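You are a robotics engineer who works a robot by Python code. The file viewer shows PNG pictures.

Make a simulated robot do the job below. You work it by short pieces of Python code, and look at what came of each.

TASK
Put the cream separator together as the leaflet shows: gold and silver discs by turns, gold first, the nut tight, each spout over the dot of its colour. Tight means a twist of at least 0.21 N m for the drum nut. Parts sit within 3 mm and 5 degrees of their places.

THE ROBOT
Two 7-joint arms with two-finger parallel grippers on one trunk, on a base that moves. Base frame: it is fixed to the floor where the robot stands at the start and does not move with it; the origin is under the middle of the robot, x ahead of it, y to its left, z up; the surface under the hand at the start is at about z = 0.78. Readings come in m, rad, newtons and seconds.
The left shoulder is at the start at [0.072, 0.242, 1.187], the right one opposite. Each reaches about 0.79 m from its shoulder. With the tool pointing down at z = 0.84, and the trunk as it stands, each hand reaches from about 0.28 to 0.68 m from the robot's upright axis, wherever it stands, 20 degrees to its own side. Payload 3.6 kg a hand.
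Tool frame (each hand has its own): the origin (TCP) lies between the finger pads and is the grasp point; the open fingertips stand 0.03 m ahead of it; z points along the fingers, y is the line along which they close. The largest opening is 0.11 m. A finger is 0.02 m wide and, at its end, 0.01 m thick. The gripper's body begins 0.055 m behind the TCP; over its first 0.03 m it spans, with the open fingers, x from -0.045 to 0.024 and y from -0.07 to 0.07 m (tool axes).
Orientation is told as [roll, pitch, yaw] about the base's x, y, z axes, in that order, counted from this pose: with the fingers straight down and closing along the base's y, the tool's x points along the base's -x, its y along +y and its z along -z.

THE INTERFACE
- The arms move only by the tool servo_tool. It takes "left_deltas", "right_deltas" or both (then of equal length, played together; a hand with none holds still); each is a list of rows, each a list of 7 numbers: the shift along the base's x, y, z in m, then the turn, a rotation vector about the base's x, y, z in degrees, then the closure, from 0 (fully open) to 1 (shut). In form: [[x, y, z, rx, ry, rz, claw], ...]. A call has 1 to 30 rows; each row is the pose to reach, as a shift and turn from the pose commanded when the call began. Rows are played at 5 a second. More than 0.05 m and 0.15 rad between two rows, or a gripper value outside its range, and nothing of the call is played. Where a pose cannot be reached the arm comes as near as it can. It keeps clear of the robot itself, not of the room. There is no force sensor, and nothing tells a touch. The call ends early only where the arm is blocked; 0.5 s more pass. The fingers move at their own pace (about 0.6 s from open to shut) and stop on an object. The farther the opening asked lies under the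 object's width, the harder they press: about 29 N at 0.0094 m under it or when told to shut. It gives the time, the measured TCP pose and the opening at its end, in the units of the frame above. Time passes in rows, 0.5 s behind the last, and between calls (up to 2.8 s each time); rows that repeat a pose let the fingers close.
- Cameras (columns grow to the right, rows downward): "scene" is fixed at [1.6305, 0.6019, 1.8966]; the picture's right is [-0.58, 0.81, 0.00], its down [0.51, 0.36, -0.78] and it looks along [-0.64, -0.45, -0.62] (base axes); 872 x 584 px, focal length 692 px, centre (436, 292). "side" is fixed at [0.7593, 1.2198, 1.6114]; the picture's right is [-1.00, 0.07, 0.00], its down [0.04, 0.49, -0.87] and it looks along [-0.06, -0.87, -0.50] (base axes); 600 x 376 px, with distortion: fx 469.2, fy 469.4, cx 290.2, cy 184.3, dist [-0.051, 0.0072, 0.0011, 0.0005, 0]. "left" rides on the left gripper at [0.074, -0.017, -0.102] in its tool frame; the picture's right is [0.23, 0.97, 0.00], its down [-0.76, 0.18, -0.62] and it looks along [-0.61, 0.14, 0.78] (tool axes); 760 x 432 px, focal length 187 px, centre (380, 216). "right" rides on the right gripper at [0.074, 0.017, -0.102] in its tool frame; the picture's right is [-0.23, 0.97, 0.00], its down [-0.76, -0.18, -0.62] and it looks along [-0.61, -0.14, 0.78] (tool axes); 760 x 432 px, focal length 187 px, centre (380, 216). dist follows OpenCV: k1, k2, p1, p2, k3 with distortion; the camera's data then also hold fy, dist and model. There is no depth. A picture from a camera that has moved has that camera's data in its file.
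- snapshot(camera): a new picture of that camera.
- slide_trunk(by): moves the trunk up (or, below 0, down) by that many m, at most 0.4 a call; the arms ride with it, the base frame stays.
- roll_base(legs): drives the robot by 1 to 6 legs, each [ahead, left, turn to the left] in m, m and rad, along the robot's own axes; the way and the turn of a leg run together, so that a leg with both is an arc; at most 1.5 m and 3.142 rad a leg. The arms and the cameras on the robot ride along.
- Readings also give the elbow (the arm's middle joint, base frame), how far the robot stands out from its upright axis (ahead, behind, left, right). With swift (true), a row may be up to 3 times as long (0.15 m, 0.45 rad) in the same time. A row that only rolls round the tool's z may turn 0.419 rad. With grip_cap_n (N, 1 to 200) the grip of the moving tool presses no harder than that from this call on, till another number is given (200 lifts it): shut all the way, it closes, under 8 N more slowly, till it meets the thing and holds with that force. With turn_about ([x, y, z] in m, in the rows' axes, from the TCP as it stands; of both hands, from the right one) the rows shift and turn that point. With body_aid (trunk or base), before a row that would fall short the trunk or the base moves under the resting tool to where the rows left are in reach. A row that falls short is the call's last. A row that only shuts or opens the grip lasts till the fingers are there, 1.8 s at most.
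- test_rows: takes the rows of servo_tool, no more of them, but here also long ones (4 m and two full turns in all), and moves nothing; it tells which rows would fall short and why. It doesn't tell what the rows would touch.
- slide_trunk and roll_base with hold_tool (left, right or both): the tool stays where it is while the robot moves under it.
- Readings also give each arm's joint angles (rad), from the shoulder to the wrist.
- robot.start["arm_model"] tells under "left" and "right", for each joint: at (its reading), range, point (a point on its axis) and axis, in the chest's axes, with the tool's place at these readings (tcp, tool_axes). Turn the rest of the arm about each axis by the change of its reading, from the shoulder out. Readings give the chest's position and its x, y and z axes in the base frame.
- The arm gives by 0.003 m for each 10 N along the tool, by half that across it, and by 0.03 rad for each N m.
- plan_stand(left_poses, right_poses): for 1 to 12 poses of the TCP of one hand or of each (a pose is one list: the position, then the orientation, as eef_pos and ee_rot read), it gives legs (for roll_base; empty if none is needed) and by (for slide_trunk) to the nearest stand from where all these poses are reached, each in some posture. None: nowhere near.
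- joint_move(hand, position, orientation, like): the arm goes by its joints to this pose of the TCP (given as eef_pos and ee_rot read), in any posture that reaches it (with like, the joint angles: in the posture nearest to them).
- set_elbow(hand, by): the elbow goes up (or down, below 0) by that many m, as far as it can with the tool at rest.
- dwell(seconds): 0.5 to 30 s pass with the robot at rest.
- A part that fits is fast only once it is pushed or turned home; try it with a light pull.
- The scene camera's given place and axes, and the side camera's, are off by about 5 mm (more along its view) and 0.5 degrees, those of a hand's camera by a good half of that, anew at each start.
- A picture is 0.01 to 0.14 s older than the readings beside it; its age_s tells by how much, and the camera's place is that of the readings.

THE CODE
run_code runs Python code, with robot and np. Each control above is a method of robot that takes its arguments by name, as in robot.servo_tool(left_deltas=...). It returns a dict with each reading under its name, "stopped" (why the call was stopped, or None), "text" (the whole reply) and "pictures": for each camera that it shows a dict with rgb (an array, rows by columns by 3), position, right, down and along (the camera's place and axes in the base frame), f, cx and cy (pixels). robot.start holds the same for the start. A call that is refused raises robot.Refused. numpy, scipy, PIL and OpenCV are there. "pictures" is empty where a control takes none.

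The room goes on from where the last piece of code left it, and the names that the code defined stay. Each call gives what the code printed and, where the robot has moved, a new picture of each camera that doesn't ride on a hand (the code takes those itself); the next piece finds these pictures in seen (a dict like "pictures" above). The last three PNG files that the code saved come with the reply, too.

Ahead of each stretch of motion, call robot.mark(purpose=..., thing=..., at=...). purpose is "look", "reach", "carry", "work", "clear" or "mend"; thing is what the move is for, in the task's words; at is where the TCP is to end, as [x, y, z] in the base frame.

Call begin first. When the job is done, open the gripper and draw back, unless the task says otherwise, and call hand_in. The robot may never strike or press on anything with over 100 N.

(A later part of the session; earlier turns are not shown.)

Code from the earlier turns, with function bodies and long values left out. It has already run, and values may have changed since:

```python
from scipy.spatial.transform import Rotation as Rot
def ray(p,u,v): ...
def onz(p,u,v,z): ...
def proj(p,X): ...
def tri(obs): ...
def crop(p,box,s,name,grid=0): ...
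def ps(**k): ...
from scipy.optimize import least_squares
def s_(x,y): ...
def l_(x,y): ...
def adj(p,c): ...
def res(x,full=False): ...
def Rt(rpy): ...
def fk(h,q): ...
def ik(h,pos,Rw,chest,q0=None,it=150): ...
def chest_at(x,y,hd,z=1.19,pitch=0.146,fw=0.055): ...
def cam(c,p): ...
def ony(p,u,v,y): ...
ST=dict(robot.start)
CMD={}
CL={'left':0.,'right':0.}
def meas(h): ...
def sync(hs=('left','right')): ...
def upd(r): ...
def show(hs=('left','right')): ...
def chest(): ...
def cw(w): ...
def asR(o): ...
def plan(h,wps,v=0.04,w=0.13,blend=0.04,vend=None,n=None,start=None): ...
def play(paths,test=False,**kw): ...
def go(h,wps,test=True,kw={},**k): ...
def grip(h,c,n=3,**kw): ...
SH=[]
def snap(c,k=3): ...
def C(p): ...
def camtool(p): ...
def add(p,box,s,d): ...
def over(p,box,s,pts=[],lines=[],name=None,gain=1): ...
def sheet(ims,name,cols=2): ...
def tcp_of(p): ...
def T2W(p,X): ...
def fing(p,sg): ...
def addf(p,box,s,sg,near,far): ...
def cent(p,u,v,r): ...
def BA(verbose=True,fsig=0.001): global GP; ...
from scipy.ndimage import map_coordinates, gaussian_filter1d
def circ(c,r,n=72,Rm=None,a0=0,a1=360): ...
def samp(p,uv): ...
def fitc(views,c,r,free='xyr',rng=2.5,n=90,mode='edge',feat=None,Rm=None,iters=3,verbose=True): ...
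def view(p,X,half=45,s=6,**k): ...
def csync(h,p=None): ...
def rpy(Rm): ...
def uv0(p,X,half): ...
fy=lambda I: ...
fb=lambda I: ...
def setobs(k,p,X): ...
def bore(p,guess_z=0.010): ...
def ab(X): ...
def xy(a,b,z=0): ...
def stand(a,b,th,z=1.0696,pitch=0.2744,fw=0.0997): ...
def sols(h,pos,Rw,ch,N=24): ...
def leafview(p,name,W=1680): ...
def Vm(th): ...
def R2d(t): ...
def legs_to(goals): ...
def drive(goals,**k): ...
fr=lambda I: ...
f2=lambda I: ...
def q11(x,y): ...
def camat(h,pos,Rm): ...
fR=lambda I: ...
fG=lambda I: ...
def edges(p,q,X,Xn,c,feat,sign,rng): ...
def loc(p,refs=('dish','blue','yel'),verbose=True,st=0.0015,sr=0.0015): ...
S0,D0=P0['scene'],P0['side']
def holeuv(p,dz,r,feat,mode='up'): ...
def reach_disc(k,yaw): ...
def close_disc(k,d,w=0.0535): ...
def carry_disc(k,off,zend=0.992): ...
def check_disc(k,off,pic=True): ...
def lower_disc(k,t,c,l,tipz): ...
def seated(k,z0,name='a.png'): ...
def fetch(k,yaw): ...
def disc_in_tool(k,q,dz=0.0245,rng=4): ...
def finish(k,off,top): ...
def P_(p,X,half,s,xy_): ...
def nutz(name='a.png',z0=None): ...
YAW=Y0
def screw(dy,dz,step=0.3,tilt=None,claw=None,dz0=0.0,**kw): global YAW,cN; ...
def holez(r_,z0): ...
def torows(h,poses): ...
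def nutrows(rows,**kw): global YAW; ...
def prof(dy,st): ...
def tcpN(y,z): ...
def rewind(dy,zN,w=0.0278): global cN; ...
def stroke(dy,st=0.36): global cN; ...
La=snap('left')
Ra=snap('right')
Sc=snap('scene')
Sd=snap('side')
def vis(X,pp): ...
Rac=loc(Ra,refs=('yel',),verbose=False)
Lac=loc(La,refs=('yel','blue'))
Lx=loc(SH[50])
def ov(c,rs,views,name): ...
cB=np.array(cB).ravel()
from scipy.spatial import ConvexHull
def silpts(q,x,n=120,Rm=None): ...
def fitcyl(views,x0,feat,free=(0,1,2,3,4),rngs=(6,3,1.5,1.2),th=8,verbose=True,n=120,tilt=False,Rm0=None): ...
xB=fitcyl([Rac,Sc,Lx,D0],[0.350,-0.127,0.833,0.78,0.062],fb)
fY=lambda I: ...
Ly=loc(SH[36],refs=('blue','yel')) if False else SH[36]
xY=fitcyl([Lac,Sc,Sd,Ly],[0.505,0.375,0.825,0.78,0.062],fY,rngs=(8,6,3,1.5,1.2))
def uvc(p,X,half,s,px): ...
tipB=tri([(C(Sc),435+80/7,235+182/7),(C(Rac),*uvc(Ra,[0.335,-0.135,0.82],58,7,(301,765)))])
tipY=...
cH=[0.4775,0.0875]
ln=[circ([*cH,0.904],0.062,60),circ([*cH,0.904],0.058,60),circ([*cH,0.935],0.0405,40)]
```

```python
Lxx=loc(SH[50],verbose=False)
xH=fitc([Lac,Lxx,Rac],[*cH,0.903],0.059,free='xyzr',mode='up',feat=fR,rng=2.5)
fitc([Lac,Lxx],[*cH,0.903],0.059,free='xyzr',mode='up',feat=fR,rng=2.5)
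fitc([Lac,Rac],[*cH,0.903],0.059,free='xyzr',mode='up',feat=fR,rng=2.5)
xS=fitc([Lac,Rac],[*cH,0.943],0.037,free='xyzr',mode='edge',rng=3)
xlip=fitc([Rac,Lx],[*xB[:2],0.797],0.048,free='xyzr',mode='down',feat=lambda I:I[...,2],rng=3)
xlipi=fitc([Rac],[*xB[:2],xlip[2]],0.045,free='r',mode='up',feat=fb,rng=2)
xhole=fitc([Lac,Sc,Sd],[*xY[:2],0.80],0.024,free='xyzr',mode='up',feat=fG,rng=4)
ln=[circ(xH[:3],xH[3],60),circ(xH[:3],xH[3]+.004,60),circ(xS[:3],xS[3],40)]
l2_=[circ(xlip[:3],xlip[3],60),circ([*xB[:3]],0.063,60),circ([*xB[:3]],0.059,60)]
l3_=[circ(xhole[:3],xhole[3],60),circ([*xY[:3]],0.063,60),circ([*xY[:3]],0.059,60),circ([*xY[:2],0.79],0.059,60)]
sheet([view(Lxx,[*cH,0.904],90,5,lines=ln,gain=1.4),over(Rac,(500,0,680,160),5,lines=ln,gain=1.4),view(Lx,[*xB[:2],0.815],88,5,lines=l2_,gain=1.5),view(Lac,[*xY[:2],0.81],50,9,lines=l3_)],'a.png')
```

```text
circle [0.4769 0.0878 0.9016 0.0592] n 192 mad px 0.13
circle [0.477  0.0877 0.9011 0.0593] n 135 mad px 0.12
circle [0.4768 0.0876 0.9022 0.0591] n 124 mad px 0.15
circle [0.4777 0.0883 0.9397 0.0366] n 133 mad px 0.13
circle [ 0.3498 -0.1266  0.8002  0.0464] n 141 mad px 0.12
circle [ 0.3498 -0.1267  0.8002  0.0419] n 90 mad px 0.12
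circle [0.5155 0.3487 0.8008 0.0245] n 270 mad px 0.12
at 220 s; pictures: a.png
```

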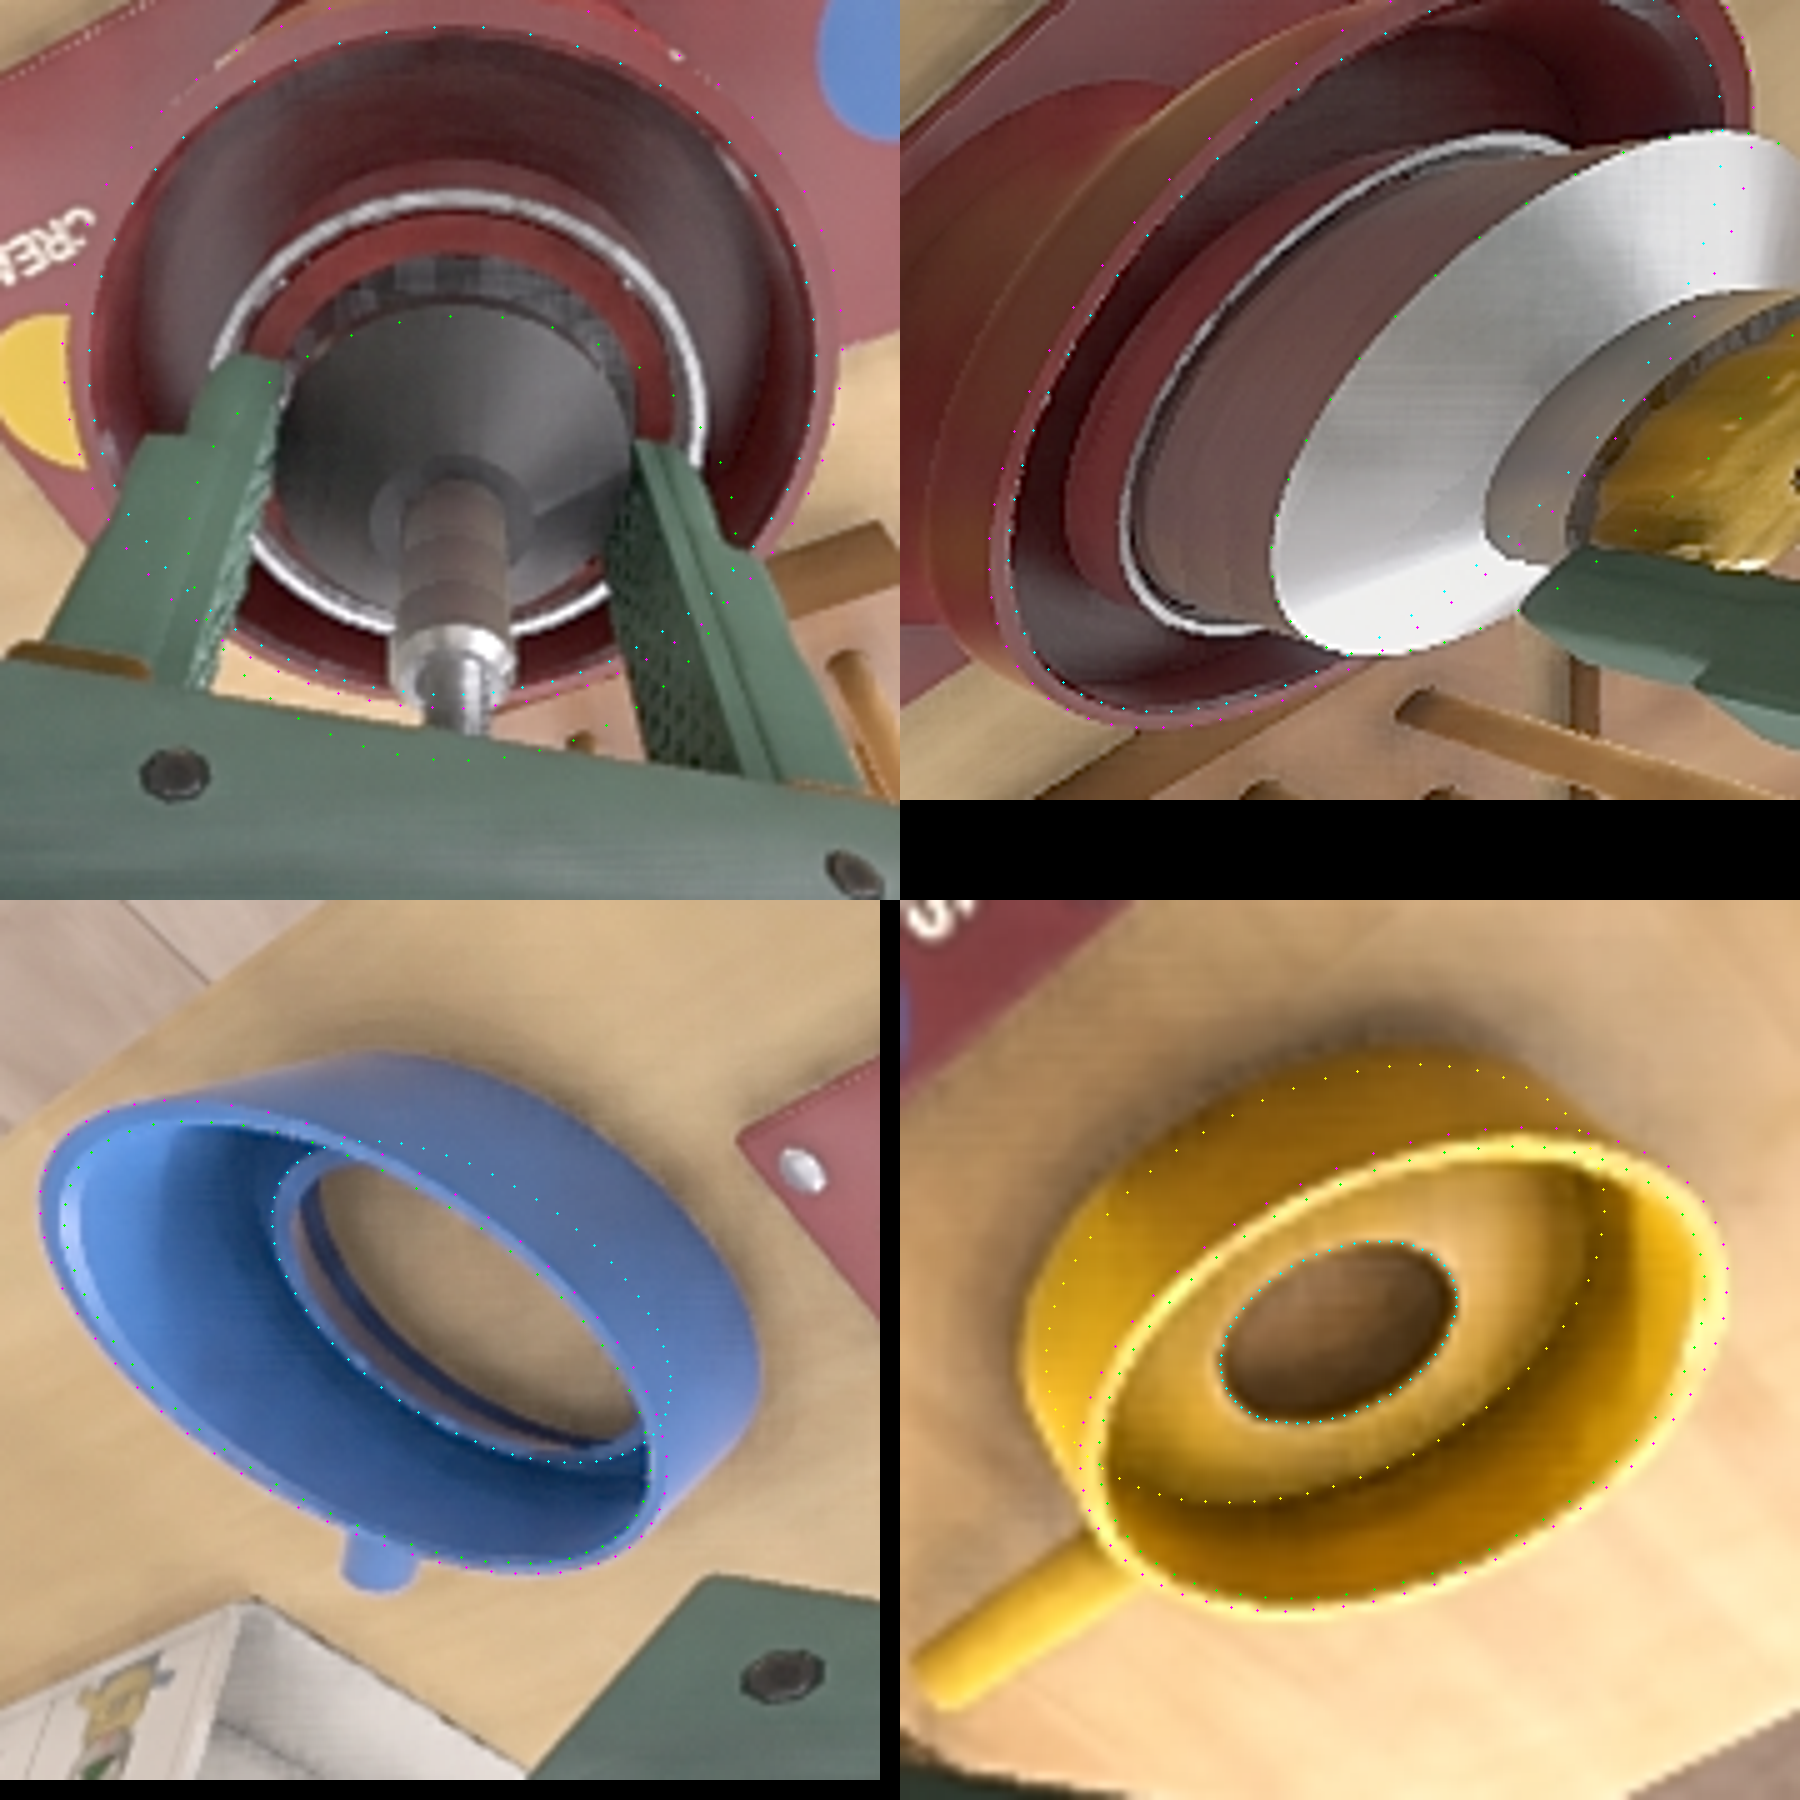

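```python
print(robot.start['chest position'],robot.start['chest axes'])
cs=stand(0.037,0.4216,-0.33,z=1.187,pitch=0.147,fw=robot.start['chest position'][0])
def U(a): return np.array([np.cos(a),np.sin(a),0.])
def sim(h,wps,ch,q0,n=8,show_=True):
    q=np.array(q0); prev=wps[0]; q,e,el=ik(h,prev[0],Rt([0,0,prev[1]]),ch,q); worst=e
    if show_: print('  ',np.round(q,2),round(e,4),np.round(el,2))
    for w in wps[1:]:
        for t in np.linspace(0,1,n+1)[1:]:
            q,e,el=ik(h,np.array(prev[0])*(1-t)+np.array(w[0])*t,Rt([0,0,prev[1]*(1-t)+w[1]*t]),ch,q); worst=max(worst,e)
        if show_: print('  ',np.round(q,2),round(e,4),np.round(el,2))
        prev=w
    return worst,q
RW=0.0605
aB=np.arctan2(-0.2567+0.1267,0.3647-0.3498); aY=np.arctan2(0.3355-0.3485,0.6441-0.515)
cH=np.array([0.4772,0.0877,0]); tB=np.arctan2(0.2014-cH[1],0.5089-cH[0]); tY=np.arctan2(-0.0261-cH[1],0.4454-cH[0]); print(np.degrees([aB,aY,tB,tY]))
cB=np.array([0.3498,-0.1267,0]); cY=np.array([0.5150,0.3485,0]); Z=lambda z:np.array([0,0,z])
dB=tB-aB-2*np.pi; dY=tY-aY
for ch,nm in((cs,'high'),(chest(),'low')):
  for psi,s in((-0.75,1),):
    print(nm,'right',psi,s)
    sim('right',[(CMD['right'][0],-0.75),(cB+s*RW*U(psi+np.pi/2)+Z(0.84),psi),(cB+s*RW*U(psi+np.pi/2)+Z(1.0),psi-1),(cH+s*RW*U(psi+dB+np.pi/2)+Z(1.06),psi+dB),(cH+s*RW*U(psi+dB+np.pi/2)+Z(0.955),psi+dB)],ch,ST['right_joint angles'])
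  for psi,s in((2.2,1),(2.2,-1),(3.04,1),(3.04,-1),(4.2,1),(4.2,-1)):
    print(nm,'left',psi,s)
    sim('left',[([0.4775,0.088,1.04],0.17),(cY+s*RW*U(psi+np.pi/2)+Z(0.835),psi),(cH+s*RW*U(psi+dY+np.pi/2)+Z(1.05),psi+dY),(cH+s*RW*U(psi+dY+np.pi/2)+Z(0.995),psi+dY)],ch,ST['left_joint angles'])
```

```text
[0.053, 0.0009, 1.19] [[0.9894, 0.0, -0.1454], [0.0, 1.0, -0.0001], [0.1454, 0.0001, 0.9894]]
[ -83.4616   -5.7501   74.4213 -105.6124]
high right -0.75 1
   [ 2.12  1.08 -1.92  2.08 -1.96  1.8  -2.6 ] 0.0 [ 0.06 -0.15  1.24]
   [ 1.64  0.83 -1.98  1.76 -2.09  1.34 -2.4 ] 0.0001 [ 0.14 -0.15  1.16]
   [ 1.91  0.92 -1.8   1.89 -2.03  1.76 -1.59] 0.0 [ 0.11 -0.15  1.22]
   [ 1.74  0.61 -1.38  2.02 -2.22  2.17  1.2 ] 0.0 [ 0.21 -0.13  1.2 ]
   [ 1.52  0.62 -1.47  2.04 -2.38  1.99  1.28] 0.0 [ 0.2  -0.12  1.13]
high left 2.2 1
   [ 1.47 -0.08 -1.12  1.46  2.34 -2.64 -3.  ] 0.0 [0.57 0.34 1.12]
   [ 1.05  0.62 -1.49  2.25  1.63 -2.03 -1.23] 0.0001 [0.61 0.56 1.02]
   [ 1.55  0.06 -1.22  1.75  2.45 -2.51 -2.59] 0.0001 [0.6  0.37 1.14]
   [ 1.38  0.06 -1.23  1.77  2.28 -2.52 -2.63] 0.0 [0.59 0.38 1.09]
high left 2.2 -1
   [ 1.47 -0.08 -1.12  1.46  2.34 -2.64 -3.  ] 0.0 [0.57 0.34 1.12]
   [ 0.87  0.96 -1.2   2.22  1.62 -1.91 -1.69] 0.0 [0.6  0.67 1.04]
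   [ 1.51 -0.26 -1.01  1.06  2.13 -2.6  -3.  ] 0.0001 [0.53 0.3  1.14]
   [ 1.26 -0.34 -0.8   1.08  1.87 -2.77 -3.  ] 0.0001 [0.5  0.3  1.08]
high left 3.04 1
   [ 1.47 -0.08 -1.12  1.46  2.34 -2.64 -3.  ] 0.0 [0.57 0.34 1.12]
   [ 1.18  0.62 -1.54  2.1   1.65 -1.87 -0.56] 0.0 [0.63 0.55 1.05]
   [ 1.61 -0.07 -1.29  1.6   2.36 -2.37 -1.85] 0.0001 [0.57 0.34 1.16]
   [ 1.45 -0.07 -1.31  1.62  2.19 -2.36 -1.89] 0.0 [0.56 0.34 1.11]
high left 3.04 -1
   [ 1.47 -0.08 -1.12  1.46  2.34 -2.64 -3.  ] 0.0 [0.57 0.34 1.12]
   [ 1.02  1.03 -1.47  2.38  1.52 -1.79 -0.73] 0.0 [0.61 0.68 1.07]
   [ 1.59 -0.05 -1.18  1.24  2.24 -2.44 -2.23] 0.0001 [0.58 0.34 1.15]
   [ 1.44 -0.05 -1.16  1.26  2.06 -2.38 -2.3 ] 0.0 [0.57 0.35 1.11]
high left 4.2 1
   [ 1.47 -0.08 -1.12  1.46  2.34 -2.64 -3.  ] 0.0 [0.57 0.34 1.12]
   [ 1.31  0.78 -1.64  2.05  1.65 -1.68  0.35] 0.0001 [0.64 0.59 1.09]
   [ 1.69 -0.22 -1.34  1.22  2.26 -2.23 -1.  ] 0.0 [0.54 0.31 1.18]
   [ 1.56 -0.21 -1.37  1.24  2.1  -2.17 -1.05] 0.0 [0.54 0.31 1.14]
high left 4.2 -1
   [ 1.47 -0.08 -1.12  1.46  2.34 -2.64 -3.  ] 0.0 [0.57 0.34 1.12]
   [ 1.28  0.81 -1.83  2.43  1.47 -1.75  0.76] 0.0 [0.64 0.6  1.08]
   [ 1.71  0.18 -1.39  1.62  2.34 -2.19 -1.01] 0.0 [0.62 0.4  1.19]
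   [ 1.57  0.18 -1.4   1.64  2.18 -2.14 -1.05] 0.0002 [0.62 0.4  1.14]
low right -0.75 1
   [ 2.51  1.11 -1.79  2.12 -1.88  2.18 -2.74] 0.0 [ 0.07 -0.17  1.16]
   [ 2.02  1.   -1.9   2.08 -2.07  1.63 -2.41] 0.0 [ 0.13 -0.18  1.09]
   [ 2.3   0.98 -1.71  2.   -1.95  2.08 -1.68] 0.0 [ 0.12 -0.17  1.15]
   [ 2.14  0.58 -1.27  2.02 -2.03  2.38  1.18] 0.0 [ 0.24 -0.14  1.15]
   [ 1.89  0.62 -1.33  2.18 -2.17  2.21  1.33] 0.0 [ 0.24 -0.15  1.08]
low left 2.2 1
   [ 1.97 -0.05 -1.17  1.5   2.73 -2.59 -2.86] 0.0001 [0.61 0.32 1.12]
   [ 1.8   0.57 -1.72  2.51  1.99 -1.82 -0.96] 0.0066 [0.69 0.49 1.05]
   [ 2.06  0.06 -1.21  1.76  2.78 -2.41 -2.53] 0.0001 [0.63 0.35 1.14]
   [ 1.91  0.07 -1.24  1.84  2.63 -2.39 -2.51] 0.0002 [0.64 0.35 1.1 ]
low left 2.2 -1
   [ 1.97 -0.05 -1.17  1.5   2.73 -2.59 -2.86] 0.0001 [0.61 0.32 1.12]
   [ 1.63  1.1  -1.52  2.51  2.02 -1.91 -1.45] 0.0054 [0.67 0.65 1.03]
   [ 2.01 -0.19 -1.17  1.13  2.63 -2.59 -2.81] 0.0001 [0.58 0.29 1.13]
   [ 1.86 -0.17 -1.16  1.24  2.47 -2.56 -2.81] 0.0 [0.59 0.29 1.08]
low left 3.04 1
   [ 1.97 -0.05 -1.17  1.5   2.73 -2.59 -2.86] 0.0001 [0.61 0.32 1.12]
   [ 1.95  0.61 -1.85  2.39  1.96 -1.63 -0.37] 0.0001 [0.69 0.5  1.09]
   [ 2.17 -0.06 -1.32  1.6   2.7  -2.23 -1.85] 0.0002 [0.59 0.32 1.17]
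   [ 2.03 -0.06 -1.36  1.69  2.54 -2.17 -1.84] 0.0002 [0.61 0.32 1.13]
low left 3.04 -1
   [ 1.97 -0.05 -1.17  1.5   2.73 -2.59 -2.86] 0.0001 [0.61 0.32 1.12]
   [ 1.88  1.04 -1.84  2.51  2.   -1.72 -0.65] 0.046 [0.68 0.64 1.07]
   [ 2.11  0.01 -1.35  1.31  2.65 -2.35 -2.15] 0.0001 [0.61 0.34 1.15]
   [ 1.98  0.03 -1.35  1.4   2.5  -2.28 -2.15] 0.0002 [0.63 0.34 1.11]
low left 4.2 1
   [ 1.97 -0.05 -1.17  1.5   2.73 -2.59 -2.86] 0.0001 [0.61 0.32 1.12]
   [ 2.17  0.78 -2.09  2.36  1.94 -1.43  0.46] 0.0 [0.69 0.56 1.13]
   [ 2.27 -0.19 -1.48  1.25  2.68 -2.11 -1.01] 0.0 [0.56 0.3  1.19]
   [ 2.15 -0.18 -1.51  1.35  2.53 -2.01 -1.01] 0.0002 [0.57 0.3  1.16]
low left 4.2 -1
   [ 1.97 -0.05 -1.17  1.5   2.73 -2.59 -2.86] 0.0001 [0.61 0.32 1.12]
   [ 2.21  0.55 -2.16  2.51  1.92 -1.31  0.74] 0.0573 [0.68 0.49 1.15]
   [ 2.3   0.2  -1.54  1.65  2.7  -2.03 -1.07] 0.0 [0.63 0.4  1.2 ]
   [ 2.18  0.21 -1.56  1.74  2.54 -1.95 -1.06] 0.0002 [0.64 0.39 1.17]
at 220 s; pictures: none, as the robot has not moved
```

```python
print(ST['text'][-600:])
psR=-0.75; psL=2.8
gB=cB+RW*U(psR+np.pi/2); gY=cY+RW*U(psL+np.pi/2); print(gB,gY)
c0=CMD['left'][0].copy(); y0=YAW+2*np.pi
openrows=[(c0,CMD['left'][1],cw(0.046))]*2
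pl=plan('left',[(c0+Z(0.028),y0+0.25,cw(0.046)),([0.483,0.18,1.015],1.4,cw(0.04)),(gY+Z(0.885),psL,cw(0.028))],start=(c0,CMD['left'][1],cw(0.046)),w=0.14,blend=0.03)
pl=openrows+pl; print(len(pl))
pr=plan('right',[(gB+Z(0.895),psR,cw(0.028))],n=len(pl)-6); pr=[(CMD['right'][0],CMD['right'][1],CL['right'])]*6+pr
play({'left':pl,'right':pr},test=True)
print(robot.test_rows(left_deltas=torows('left',pl[::2]+[pl[-1],(gY+Z(0.833),Rt([0,0,psL]),0.8)]))['text'])
for ch in (chest(),cs): sim('left',[([0.4775,0.088,1.03],0.4),([0.483,0.18,1.015],1.4),(gY+Z(0.885),psL),(gY+Z(0.833),psL),(gY+Z(0.95),psL),(gY+Z(1.06),psL)],ch,ST['left_joint angles'])
```

```text
569, 2.627, -2.576, -2.841]
left_elbow: [0.6129, 0.3177, 1.0827]
right_eef_pos: [0.3344, -0.0778, 1.0357]
right_ee_rot: [0.002, 0.0, -0.755]
right_width: 0.0692
right_joint angles: [2.517, 1.114, -1.787, 2.121, -1.88, 2.18, -2.737]
right_elbow: [0.0671, -0.1663, 1.1644]
left joints allow a turn about the tool's z of: [0.349, -6.283]
trunk travel left (down, up): [-0.184, 0.58]
robot x, y, heading: [0.1488, 0.3958, -0.603]
stands out: [0.502, 0.304, 0.301, 0.578]
chest position: [0.2296, 0.3386, 1.0705]
chest axes: [[0.7946, -0.5436, -0.2705], [0.5647, 0.8253, 0.0002], [0.2231, -0.153, 0.9627]]
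[ 0.391  -0.0824  0.    ] [0.4947 0.2915 0.    ]
23
test: every row is in reach
every row is in reach
   [ 1.97 -0.04 -1.21  1.52  2.67 -2.5  -2.7 ] 0.0001 [0.61 0.32 1.12]
   [ 2.15  0.27 -1.41  1.94  2.64 -2.08 -1.87] 0.0 [0.66 0.41 1.16]
   [ 2.15  0.58 -1.82  2.44  2.15 -1.59 -0.6 ] 0.0001 [0.68 0.5  1.14]
   [ 2.    0.57 -1.9   2.43  1.93 -1.56 -0.57] 0.0 [0.69 0.49 1.1 ]
   [ 2.32  0.61 -1.72  2.4   2.42 -1.64 -0.66] 0.0 [0.67 0.52 1.19]
   [ 2.58  0.62 -1.63  2.22  2.85 -1.84 -0.74] 0.0 [0.64 0.54 1.25]
   [ 1.48 -0.06 -1.16  1.46  2.28 -2.54 -2.85] 0.0 [0.57 0.34 1.12]
   [ 1.6   0.26 -1.38  1.89  2.28 -2.19 -1.9 ] 0.0 [0.63 0.42 1.15]
   [ 1.41  0.61 -1.65  2.21  1.8  -1.84 -0.68] 0.0 [0.65 0.54 1.1 ]
   [ 1.28  0.6  -1.68  2.13  1.62 -1.77 -0.76] 0.0 [0.64 0.54 1.07]
   [ 1.59  0.62 -1.61  2.28  2.03 -1.89 -0.62] 0.0 [0.66 0.53 1.15]
   [ 1.9   0.62 -1.51  2.26  2.43 -1.96 -0.59] 0.0 [0.65 0.53 1.23]
at 220 s; pictures: scene, side
```

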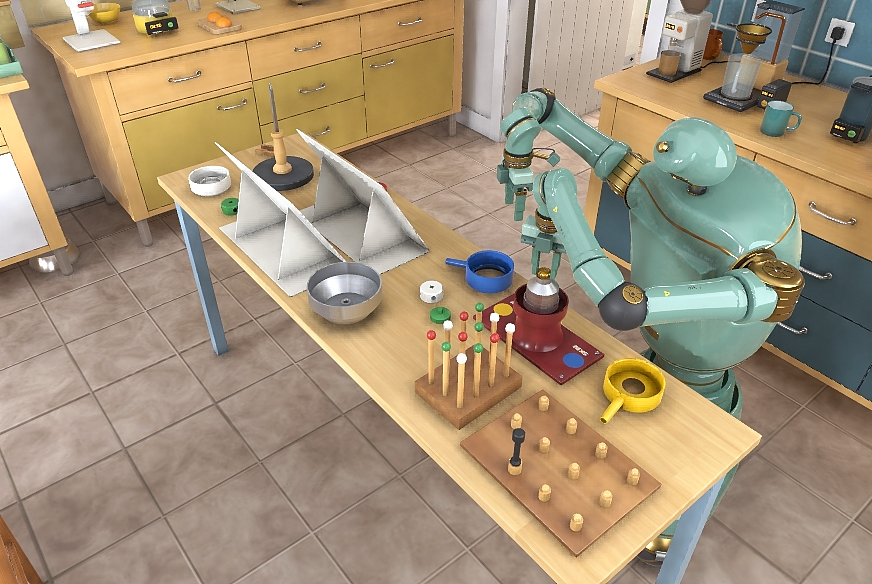

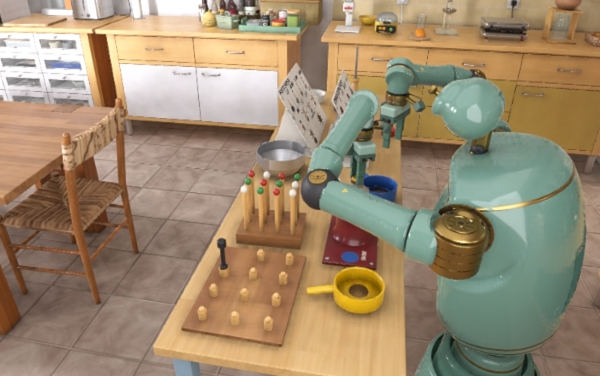

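```python
robot.mark(purpose='clear',thing='drum nut',at=[float(x) for x in c0+Z(0.025)])
play({'left':openrows+[(c0+Z(0.01),Rt([0,0,y0]),cw(0.046)),(c0+Z(0.025),Rt([0,0,y0+0.08]),cw(0.046))]})
robot.mark(purpose='reach',thing='blue spout and yellow spout',at=[float(x) for x in gB+Z(0.895)])
pl=plan('left',[([0.483,0.18,1.02],1.4,cw(0.04)),(gY+Z(0.885),psL,cw(0.028))],w=0.14,blend=0.04)
pr=plan('right',[(gB+Z(0.895),psR,cw(0.028))],n=len(pl))
assert play({'left':pl,'right':pr},test=True)
play({'left':pl,'right':pr}); show()
```

```text
test: every row is in reach
left [0.4955, 0.292, 0.8847] [-0.002, -0.002, 2.798] w 0.0285 err mm [ 0.8  0.5 -0.3] q [2.154, 0.583, -1.829, 2.442, 2.142, -1.574, -0.606]
right [0.3923, -0.0822, 0.8961] [-0.004, -0.002, -0.755] w 0.0282 err mm [1.3 0.2 1.1] q [2.126, 1.009, -1.838, 2.091, -2.011, 1.78, -2.484]
at 226 s; pictures: scene, side
```

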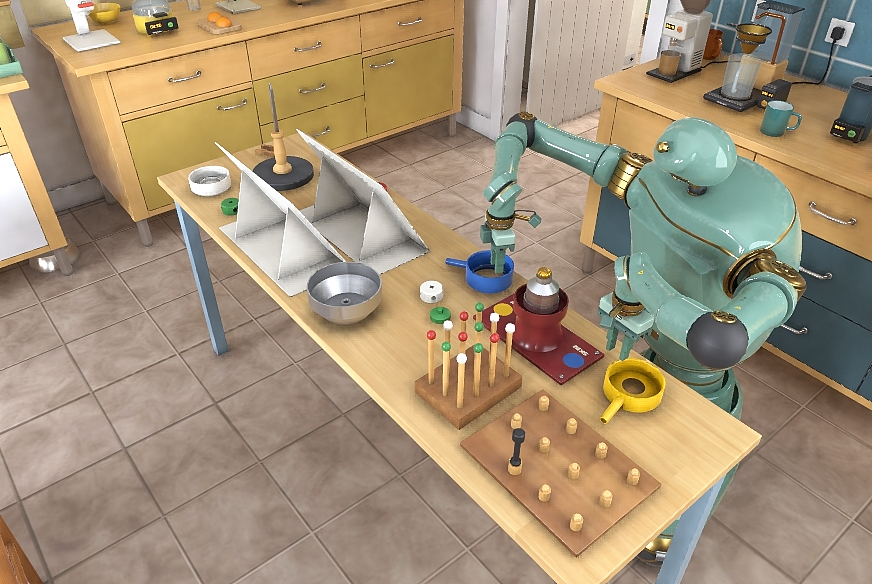

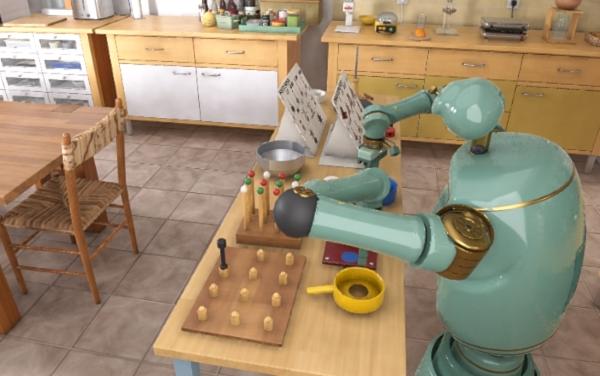

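```python
L20=snap('left'); R20=snap('right')
for p,c,zt in((L20,cY,0.8243),(R20,cB,0.833)):
    print(tcp_of(p)[0],rpy(tcp_of(p)[1]))
xb=fitcyl([R20],xB[:5],fb,free=(0,1)); xy_=fitcyl([L20],[0.515,0.3485,0.8243,0.786,0.063],fY,free=(0,1,4))
xl=fitc([R20],xlip[:3],xlip[3],free='xy',mode='down',feat=lambda I:I[...,2]); xh=fitc([L20],xhole[:3],xhole[3],free='xy',mode='up',feat=fG)
over(R20,(0,0,760,432),2,lines=[circ(xb[:3],0.063,60),circ(xb[:3],0.058,60),fing(R20,1),fing(R20,-1)],name='a.png')
over(L20,(0,0,760,432),2,lines=[circ(xy_[:3],0.063,60),circ(xy_[:3],0.058,60),fing(L20,1),fing(L20,-1)],name='b.png')
```

```text
[0.4949 0.291  0.8853] [-0.     -0.0021  2.8004]
[ 0.393  -0.0832  0.8967] [-0.0049 -0.0015 -0.7554]
cyl [ 0.3511 -0.1282  0.8331  0.7852  0.0632  0.      0.    ] [(106, 0.06)]
cyl [0.5133 0.3492 0.8243 0.786  0.0633 0.     0.    ] [(110, 0.17)]
circle [ 0.3513 -0.1282  0.8002  0.0464] n 82 mad px 0.14
circle [0.5142 0.3483 0.8008 0.0245] n 90 mad px 0.25
at 226 s; pictures: a.png, b.png
```

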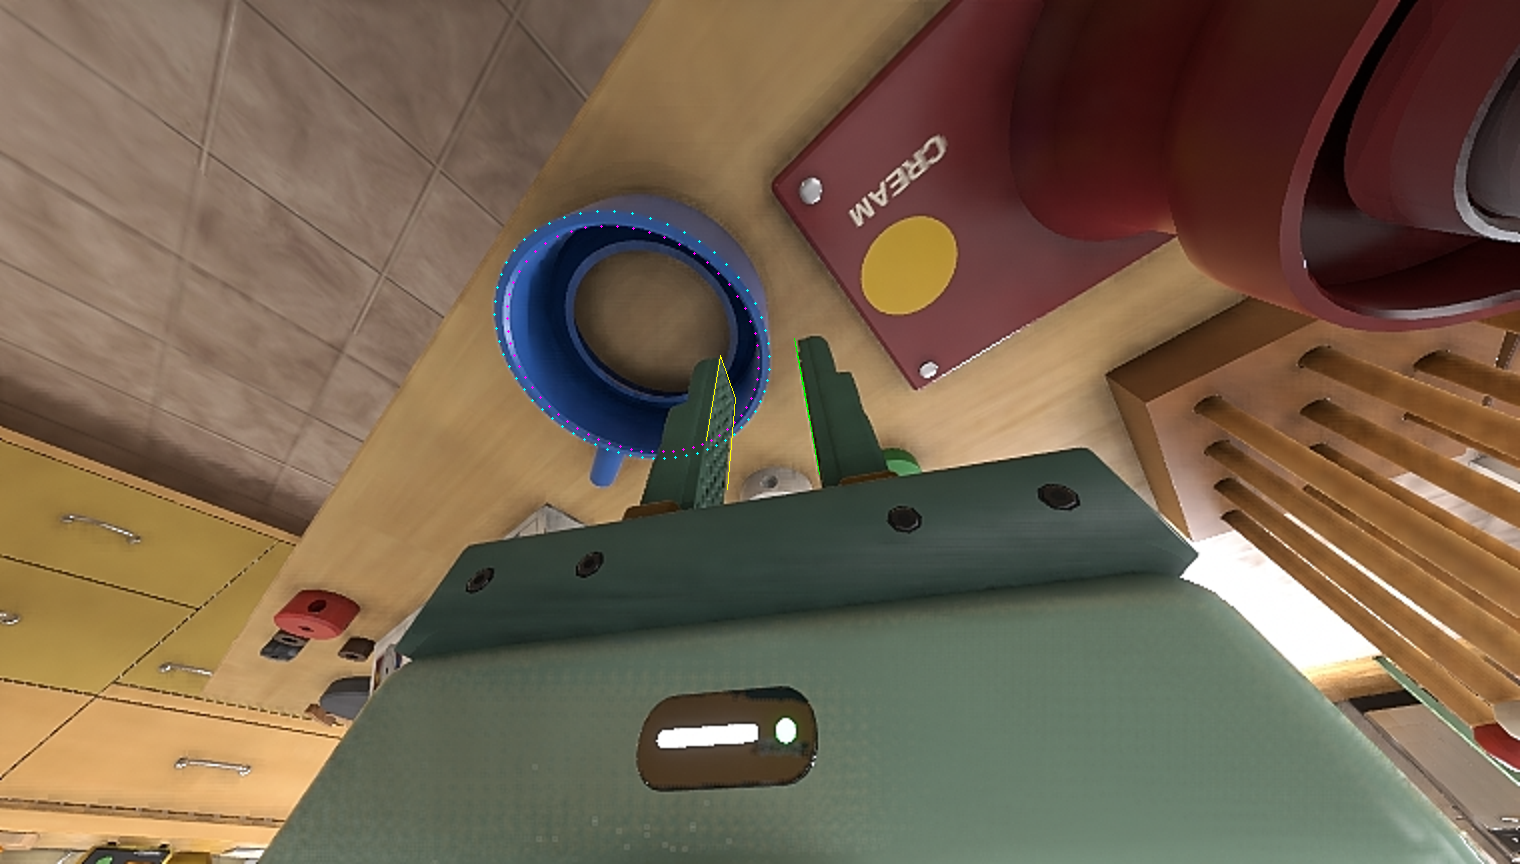

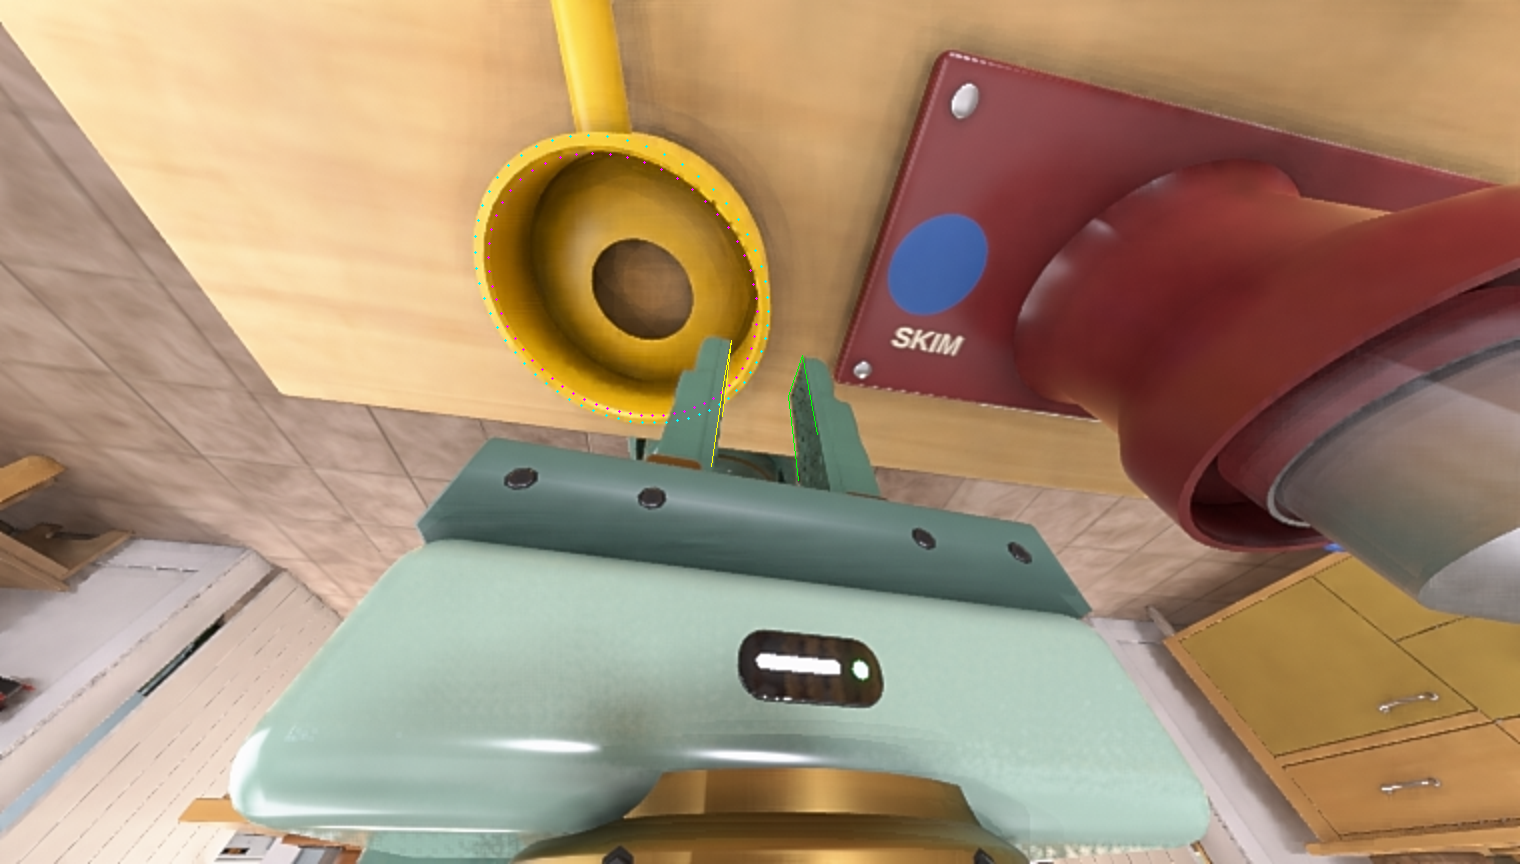

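```python
gB2=cB+0.060*U(psR+np.pi/2); gY2=np.array([0.5143,0.3487,0])+0.060*U(psL+np.pi/2)
robot.mark(purpose='reach',thing='blue spout and yellow spout',at=[float(x) for x in gB2+Z(0.838)])
pl=plan('left',[(gY2+Z(0.8335),psL,cw(0.02))],v=0.02,n=5); pr=plan('right',[(gB2+Z(0.838),psR,cw(0.02))],v=0.02,n=5)
for x in (pl,pr): x+=[x[-1],(x[-1][0],x[-1][1],cw(0.008)),(x[-1][0],x[-1][1],1.0),(x[-1][0],x[-1][1],1.0)]
play({'left':pl,'right':pr}); show()
```

```text
left [0.4948, 0.2923, 0.8322] [-0.003, -0.003, 2.798] w 0.0041 err mm [ 0.6  0.1 -1.3] q [2.005, 0.562, -1.913, 2.426, 1.927, -1.546, -0.576]
right [0.39, -0.0828, 0.8405] [0.002, 0.005, -0.758] w 0.0048 err mm [-0.7 -0.   2.5] q [2.002, 1.005, -1.89, 2.082, -2.073, 1.635, -2.409]
at 229 s; pictures: scene, side
```

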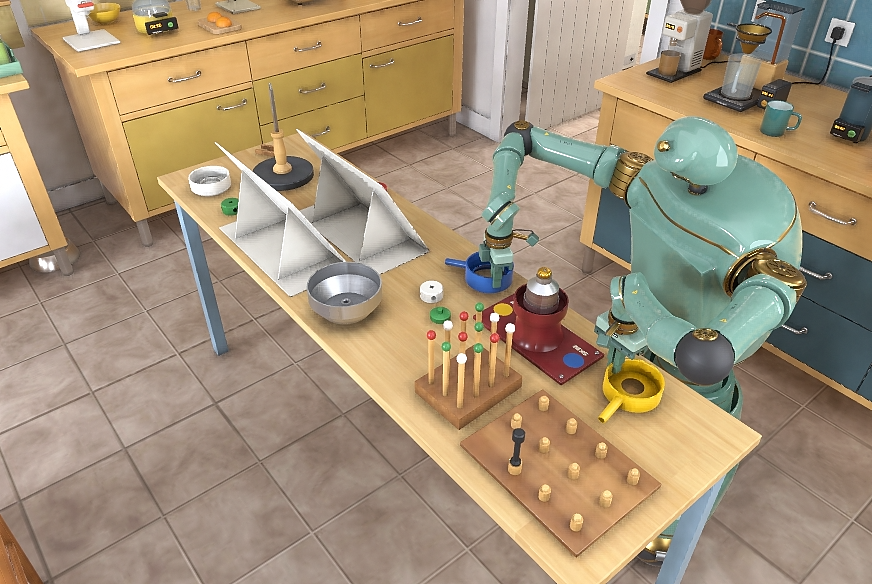

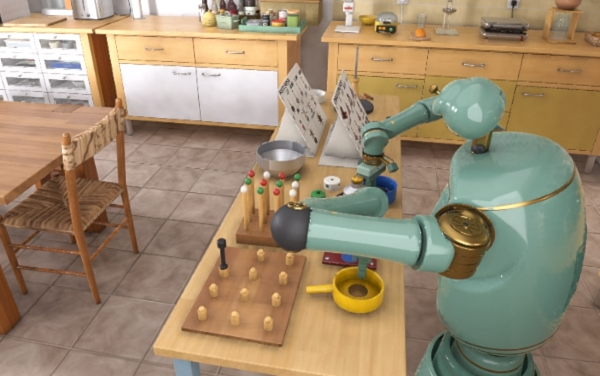

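```python
L21=snap('left'); R21=snap('right')
robot.mark(purpose='carry',thing='blue spout and yellow spout',at=[float(x) for x in gB2+Z(0.958)])
r=robot.slide_trunk(by=0.12); upd(r); print(r['text']); sync(); show()
```

```text
time_s: 231.1
left_eef_pos: [0.4946, 0.2912, 0.9521]
left_ee_rot: [0.006, 0.002, 2.8]
left_width: 0.0038
left_joint angles: [1.908, 0.574, -1.93, 2.292, 1.958, -1.508, -0.747]
left_elbow: [0.6555, 0.517, 1.2275]
right_eef_pos: [0.3907, -0.0825, 0.9594]
right_ee_rot: [0.002, 0.003, -0.756]
right_width: 0.0048
right_joint angles: [1.82, 0.925, -1.819, 1.899, -2.065, 1.669, -2.524]
right_elbow: [0.1128, -0.1568, 1.2003]
trunk travel left (down, up): [-0.304, 0.46]
robot x, y, heading: [0.1489, 0.3958, -0.603]
stands out: [0.524, 0.304, 0.457, 0.545]
chest position: [0.1939, 0.3617, 1.1878]
chest axes: [[0.8163, -0.5585, -0.1472], [0.5647, 0.8253, 0.0002], [0.1213, -0.0833, 0.9891]]
left [0.4946, 0.2912, 0.9521] [0.006, 0.002, 2.8] w 0.0038 err mm [0. 0. 0.] q [1.908, 0.574, -1.93, 2.292, 1.958, -1.508, -0.747]
right [0.3907, -0.0825, 0.9594] [0.002, 0.003, -0.756] w 0.0048 err mm [0. 0. 0.] q [1.82, 0.925, -1.819, 1.899, -2.065, 1.669, -2.524]
at 231 s; pictures: scene, side
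```

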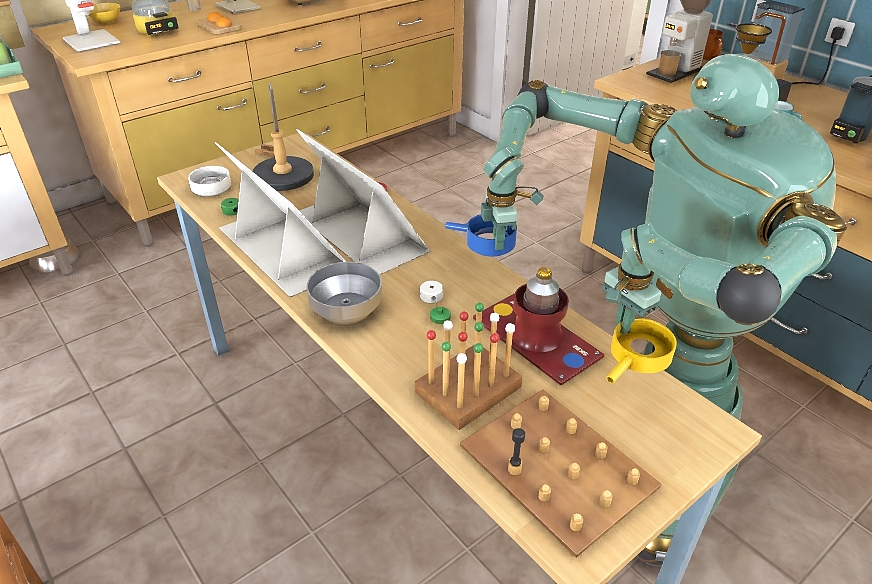

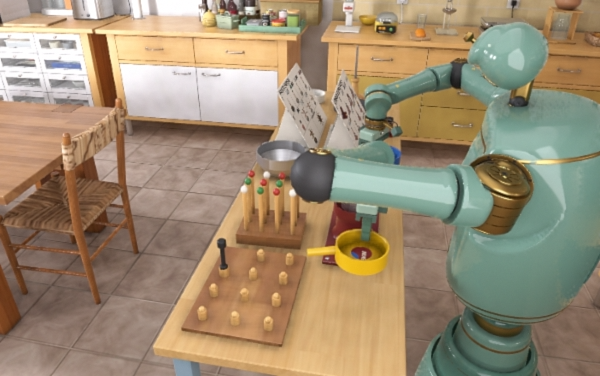

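```python
L22=snap('left'); R22=snap('right'); S22=snap('scene'); D22=snap('side')
def intool(p):
    """picture with pose expressed in a tool-fixed frame where the tool is at origin with yaw 0."""
    t,Rm=tcp_of(p); T=Rt([0,0,0])@Rm.T; o=dict(p); o['position']=T@(np.array(p['position'])-t)
    for k in('right','down','along'): o[k]=T@np.array(p[k])
    return o
for p,ft,sg,h,zt in((R21,fb,-1,0.048,-0.006),(R22,fb,-1,0.048,-0.006),(L21,fY,-1,0.038,-0.008),(L22,fY,-1,0.038,-0.008)):
    q=intool(p); x=fitcyl([q],[0,sg*0.0605,zt,zt-h,0.0632],ft,free=(0,1,2,3),rngs=(4,2,1.2))
xb=fitcyl([R22,S22],[*cB[:2],0.953,0.905,0.0632],fb,free=(0,1,2,3),tilt=True); xy_=fitcyl([L22,S22,D22],[*cY[:2],0.944,0.906,0.0632],fY,free=(0,1,2,3),tilt=True)
sheet([over(R21,(140,40,440,330),3),over(R22,(140,40,440,330),3,lines=[circ(xb[:3],.0632,60),circ([*xb[:2],xb[3]],.0632,60)]),over(L21,(140,0,440,290),3),over(L22,(140,0,440,290),3,lines=[circ(xy_[:3],.0632,60),circ([*xy_[:2],xy_[3]],.0632,60)])],'a.png')
```

```text
cyl [ 0.0021 -0.0604 -0.007  -0.055   0.0632  0.      0.    ] [(83, 0.07)]
cyl [ 0.0023 -0.0603 -0.0071 -0.0549  0.0632  0.      0.    ] [(82, 0.07)]
cyl [-0.0008 -0.0602 -0.0092 -0.048   0.0632  0.      0.    ] [(82, 0.18)]
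cyl [-0.0013 -0.0601 -0.0094 -0.0463  0.0632  0.      0.    ] [(82, 0.23)]
cyl [ 0.3513 -0.1285  0.9517  0.9037  0.0632 -0.0025  0.0035] [(84, 0.08), (91, 0.32)]
cyl [ 0.5154  0.3475  0.9418  0.9043  0.0632  0.0314 -0.0098] [(81, 0.31), (93, 0.4), (110, 0.34)]
at 231 s; pictures: a.png
```

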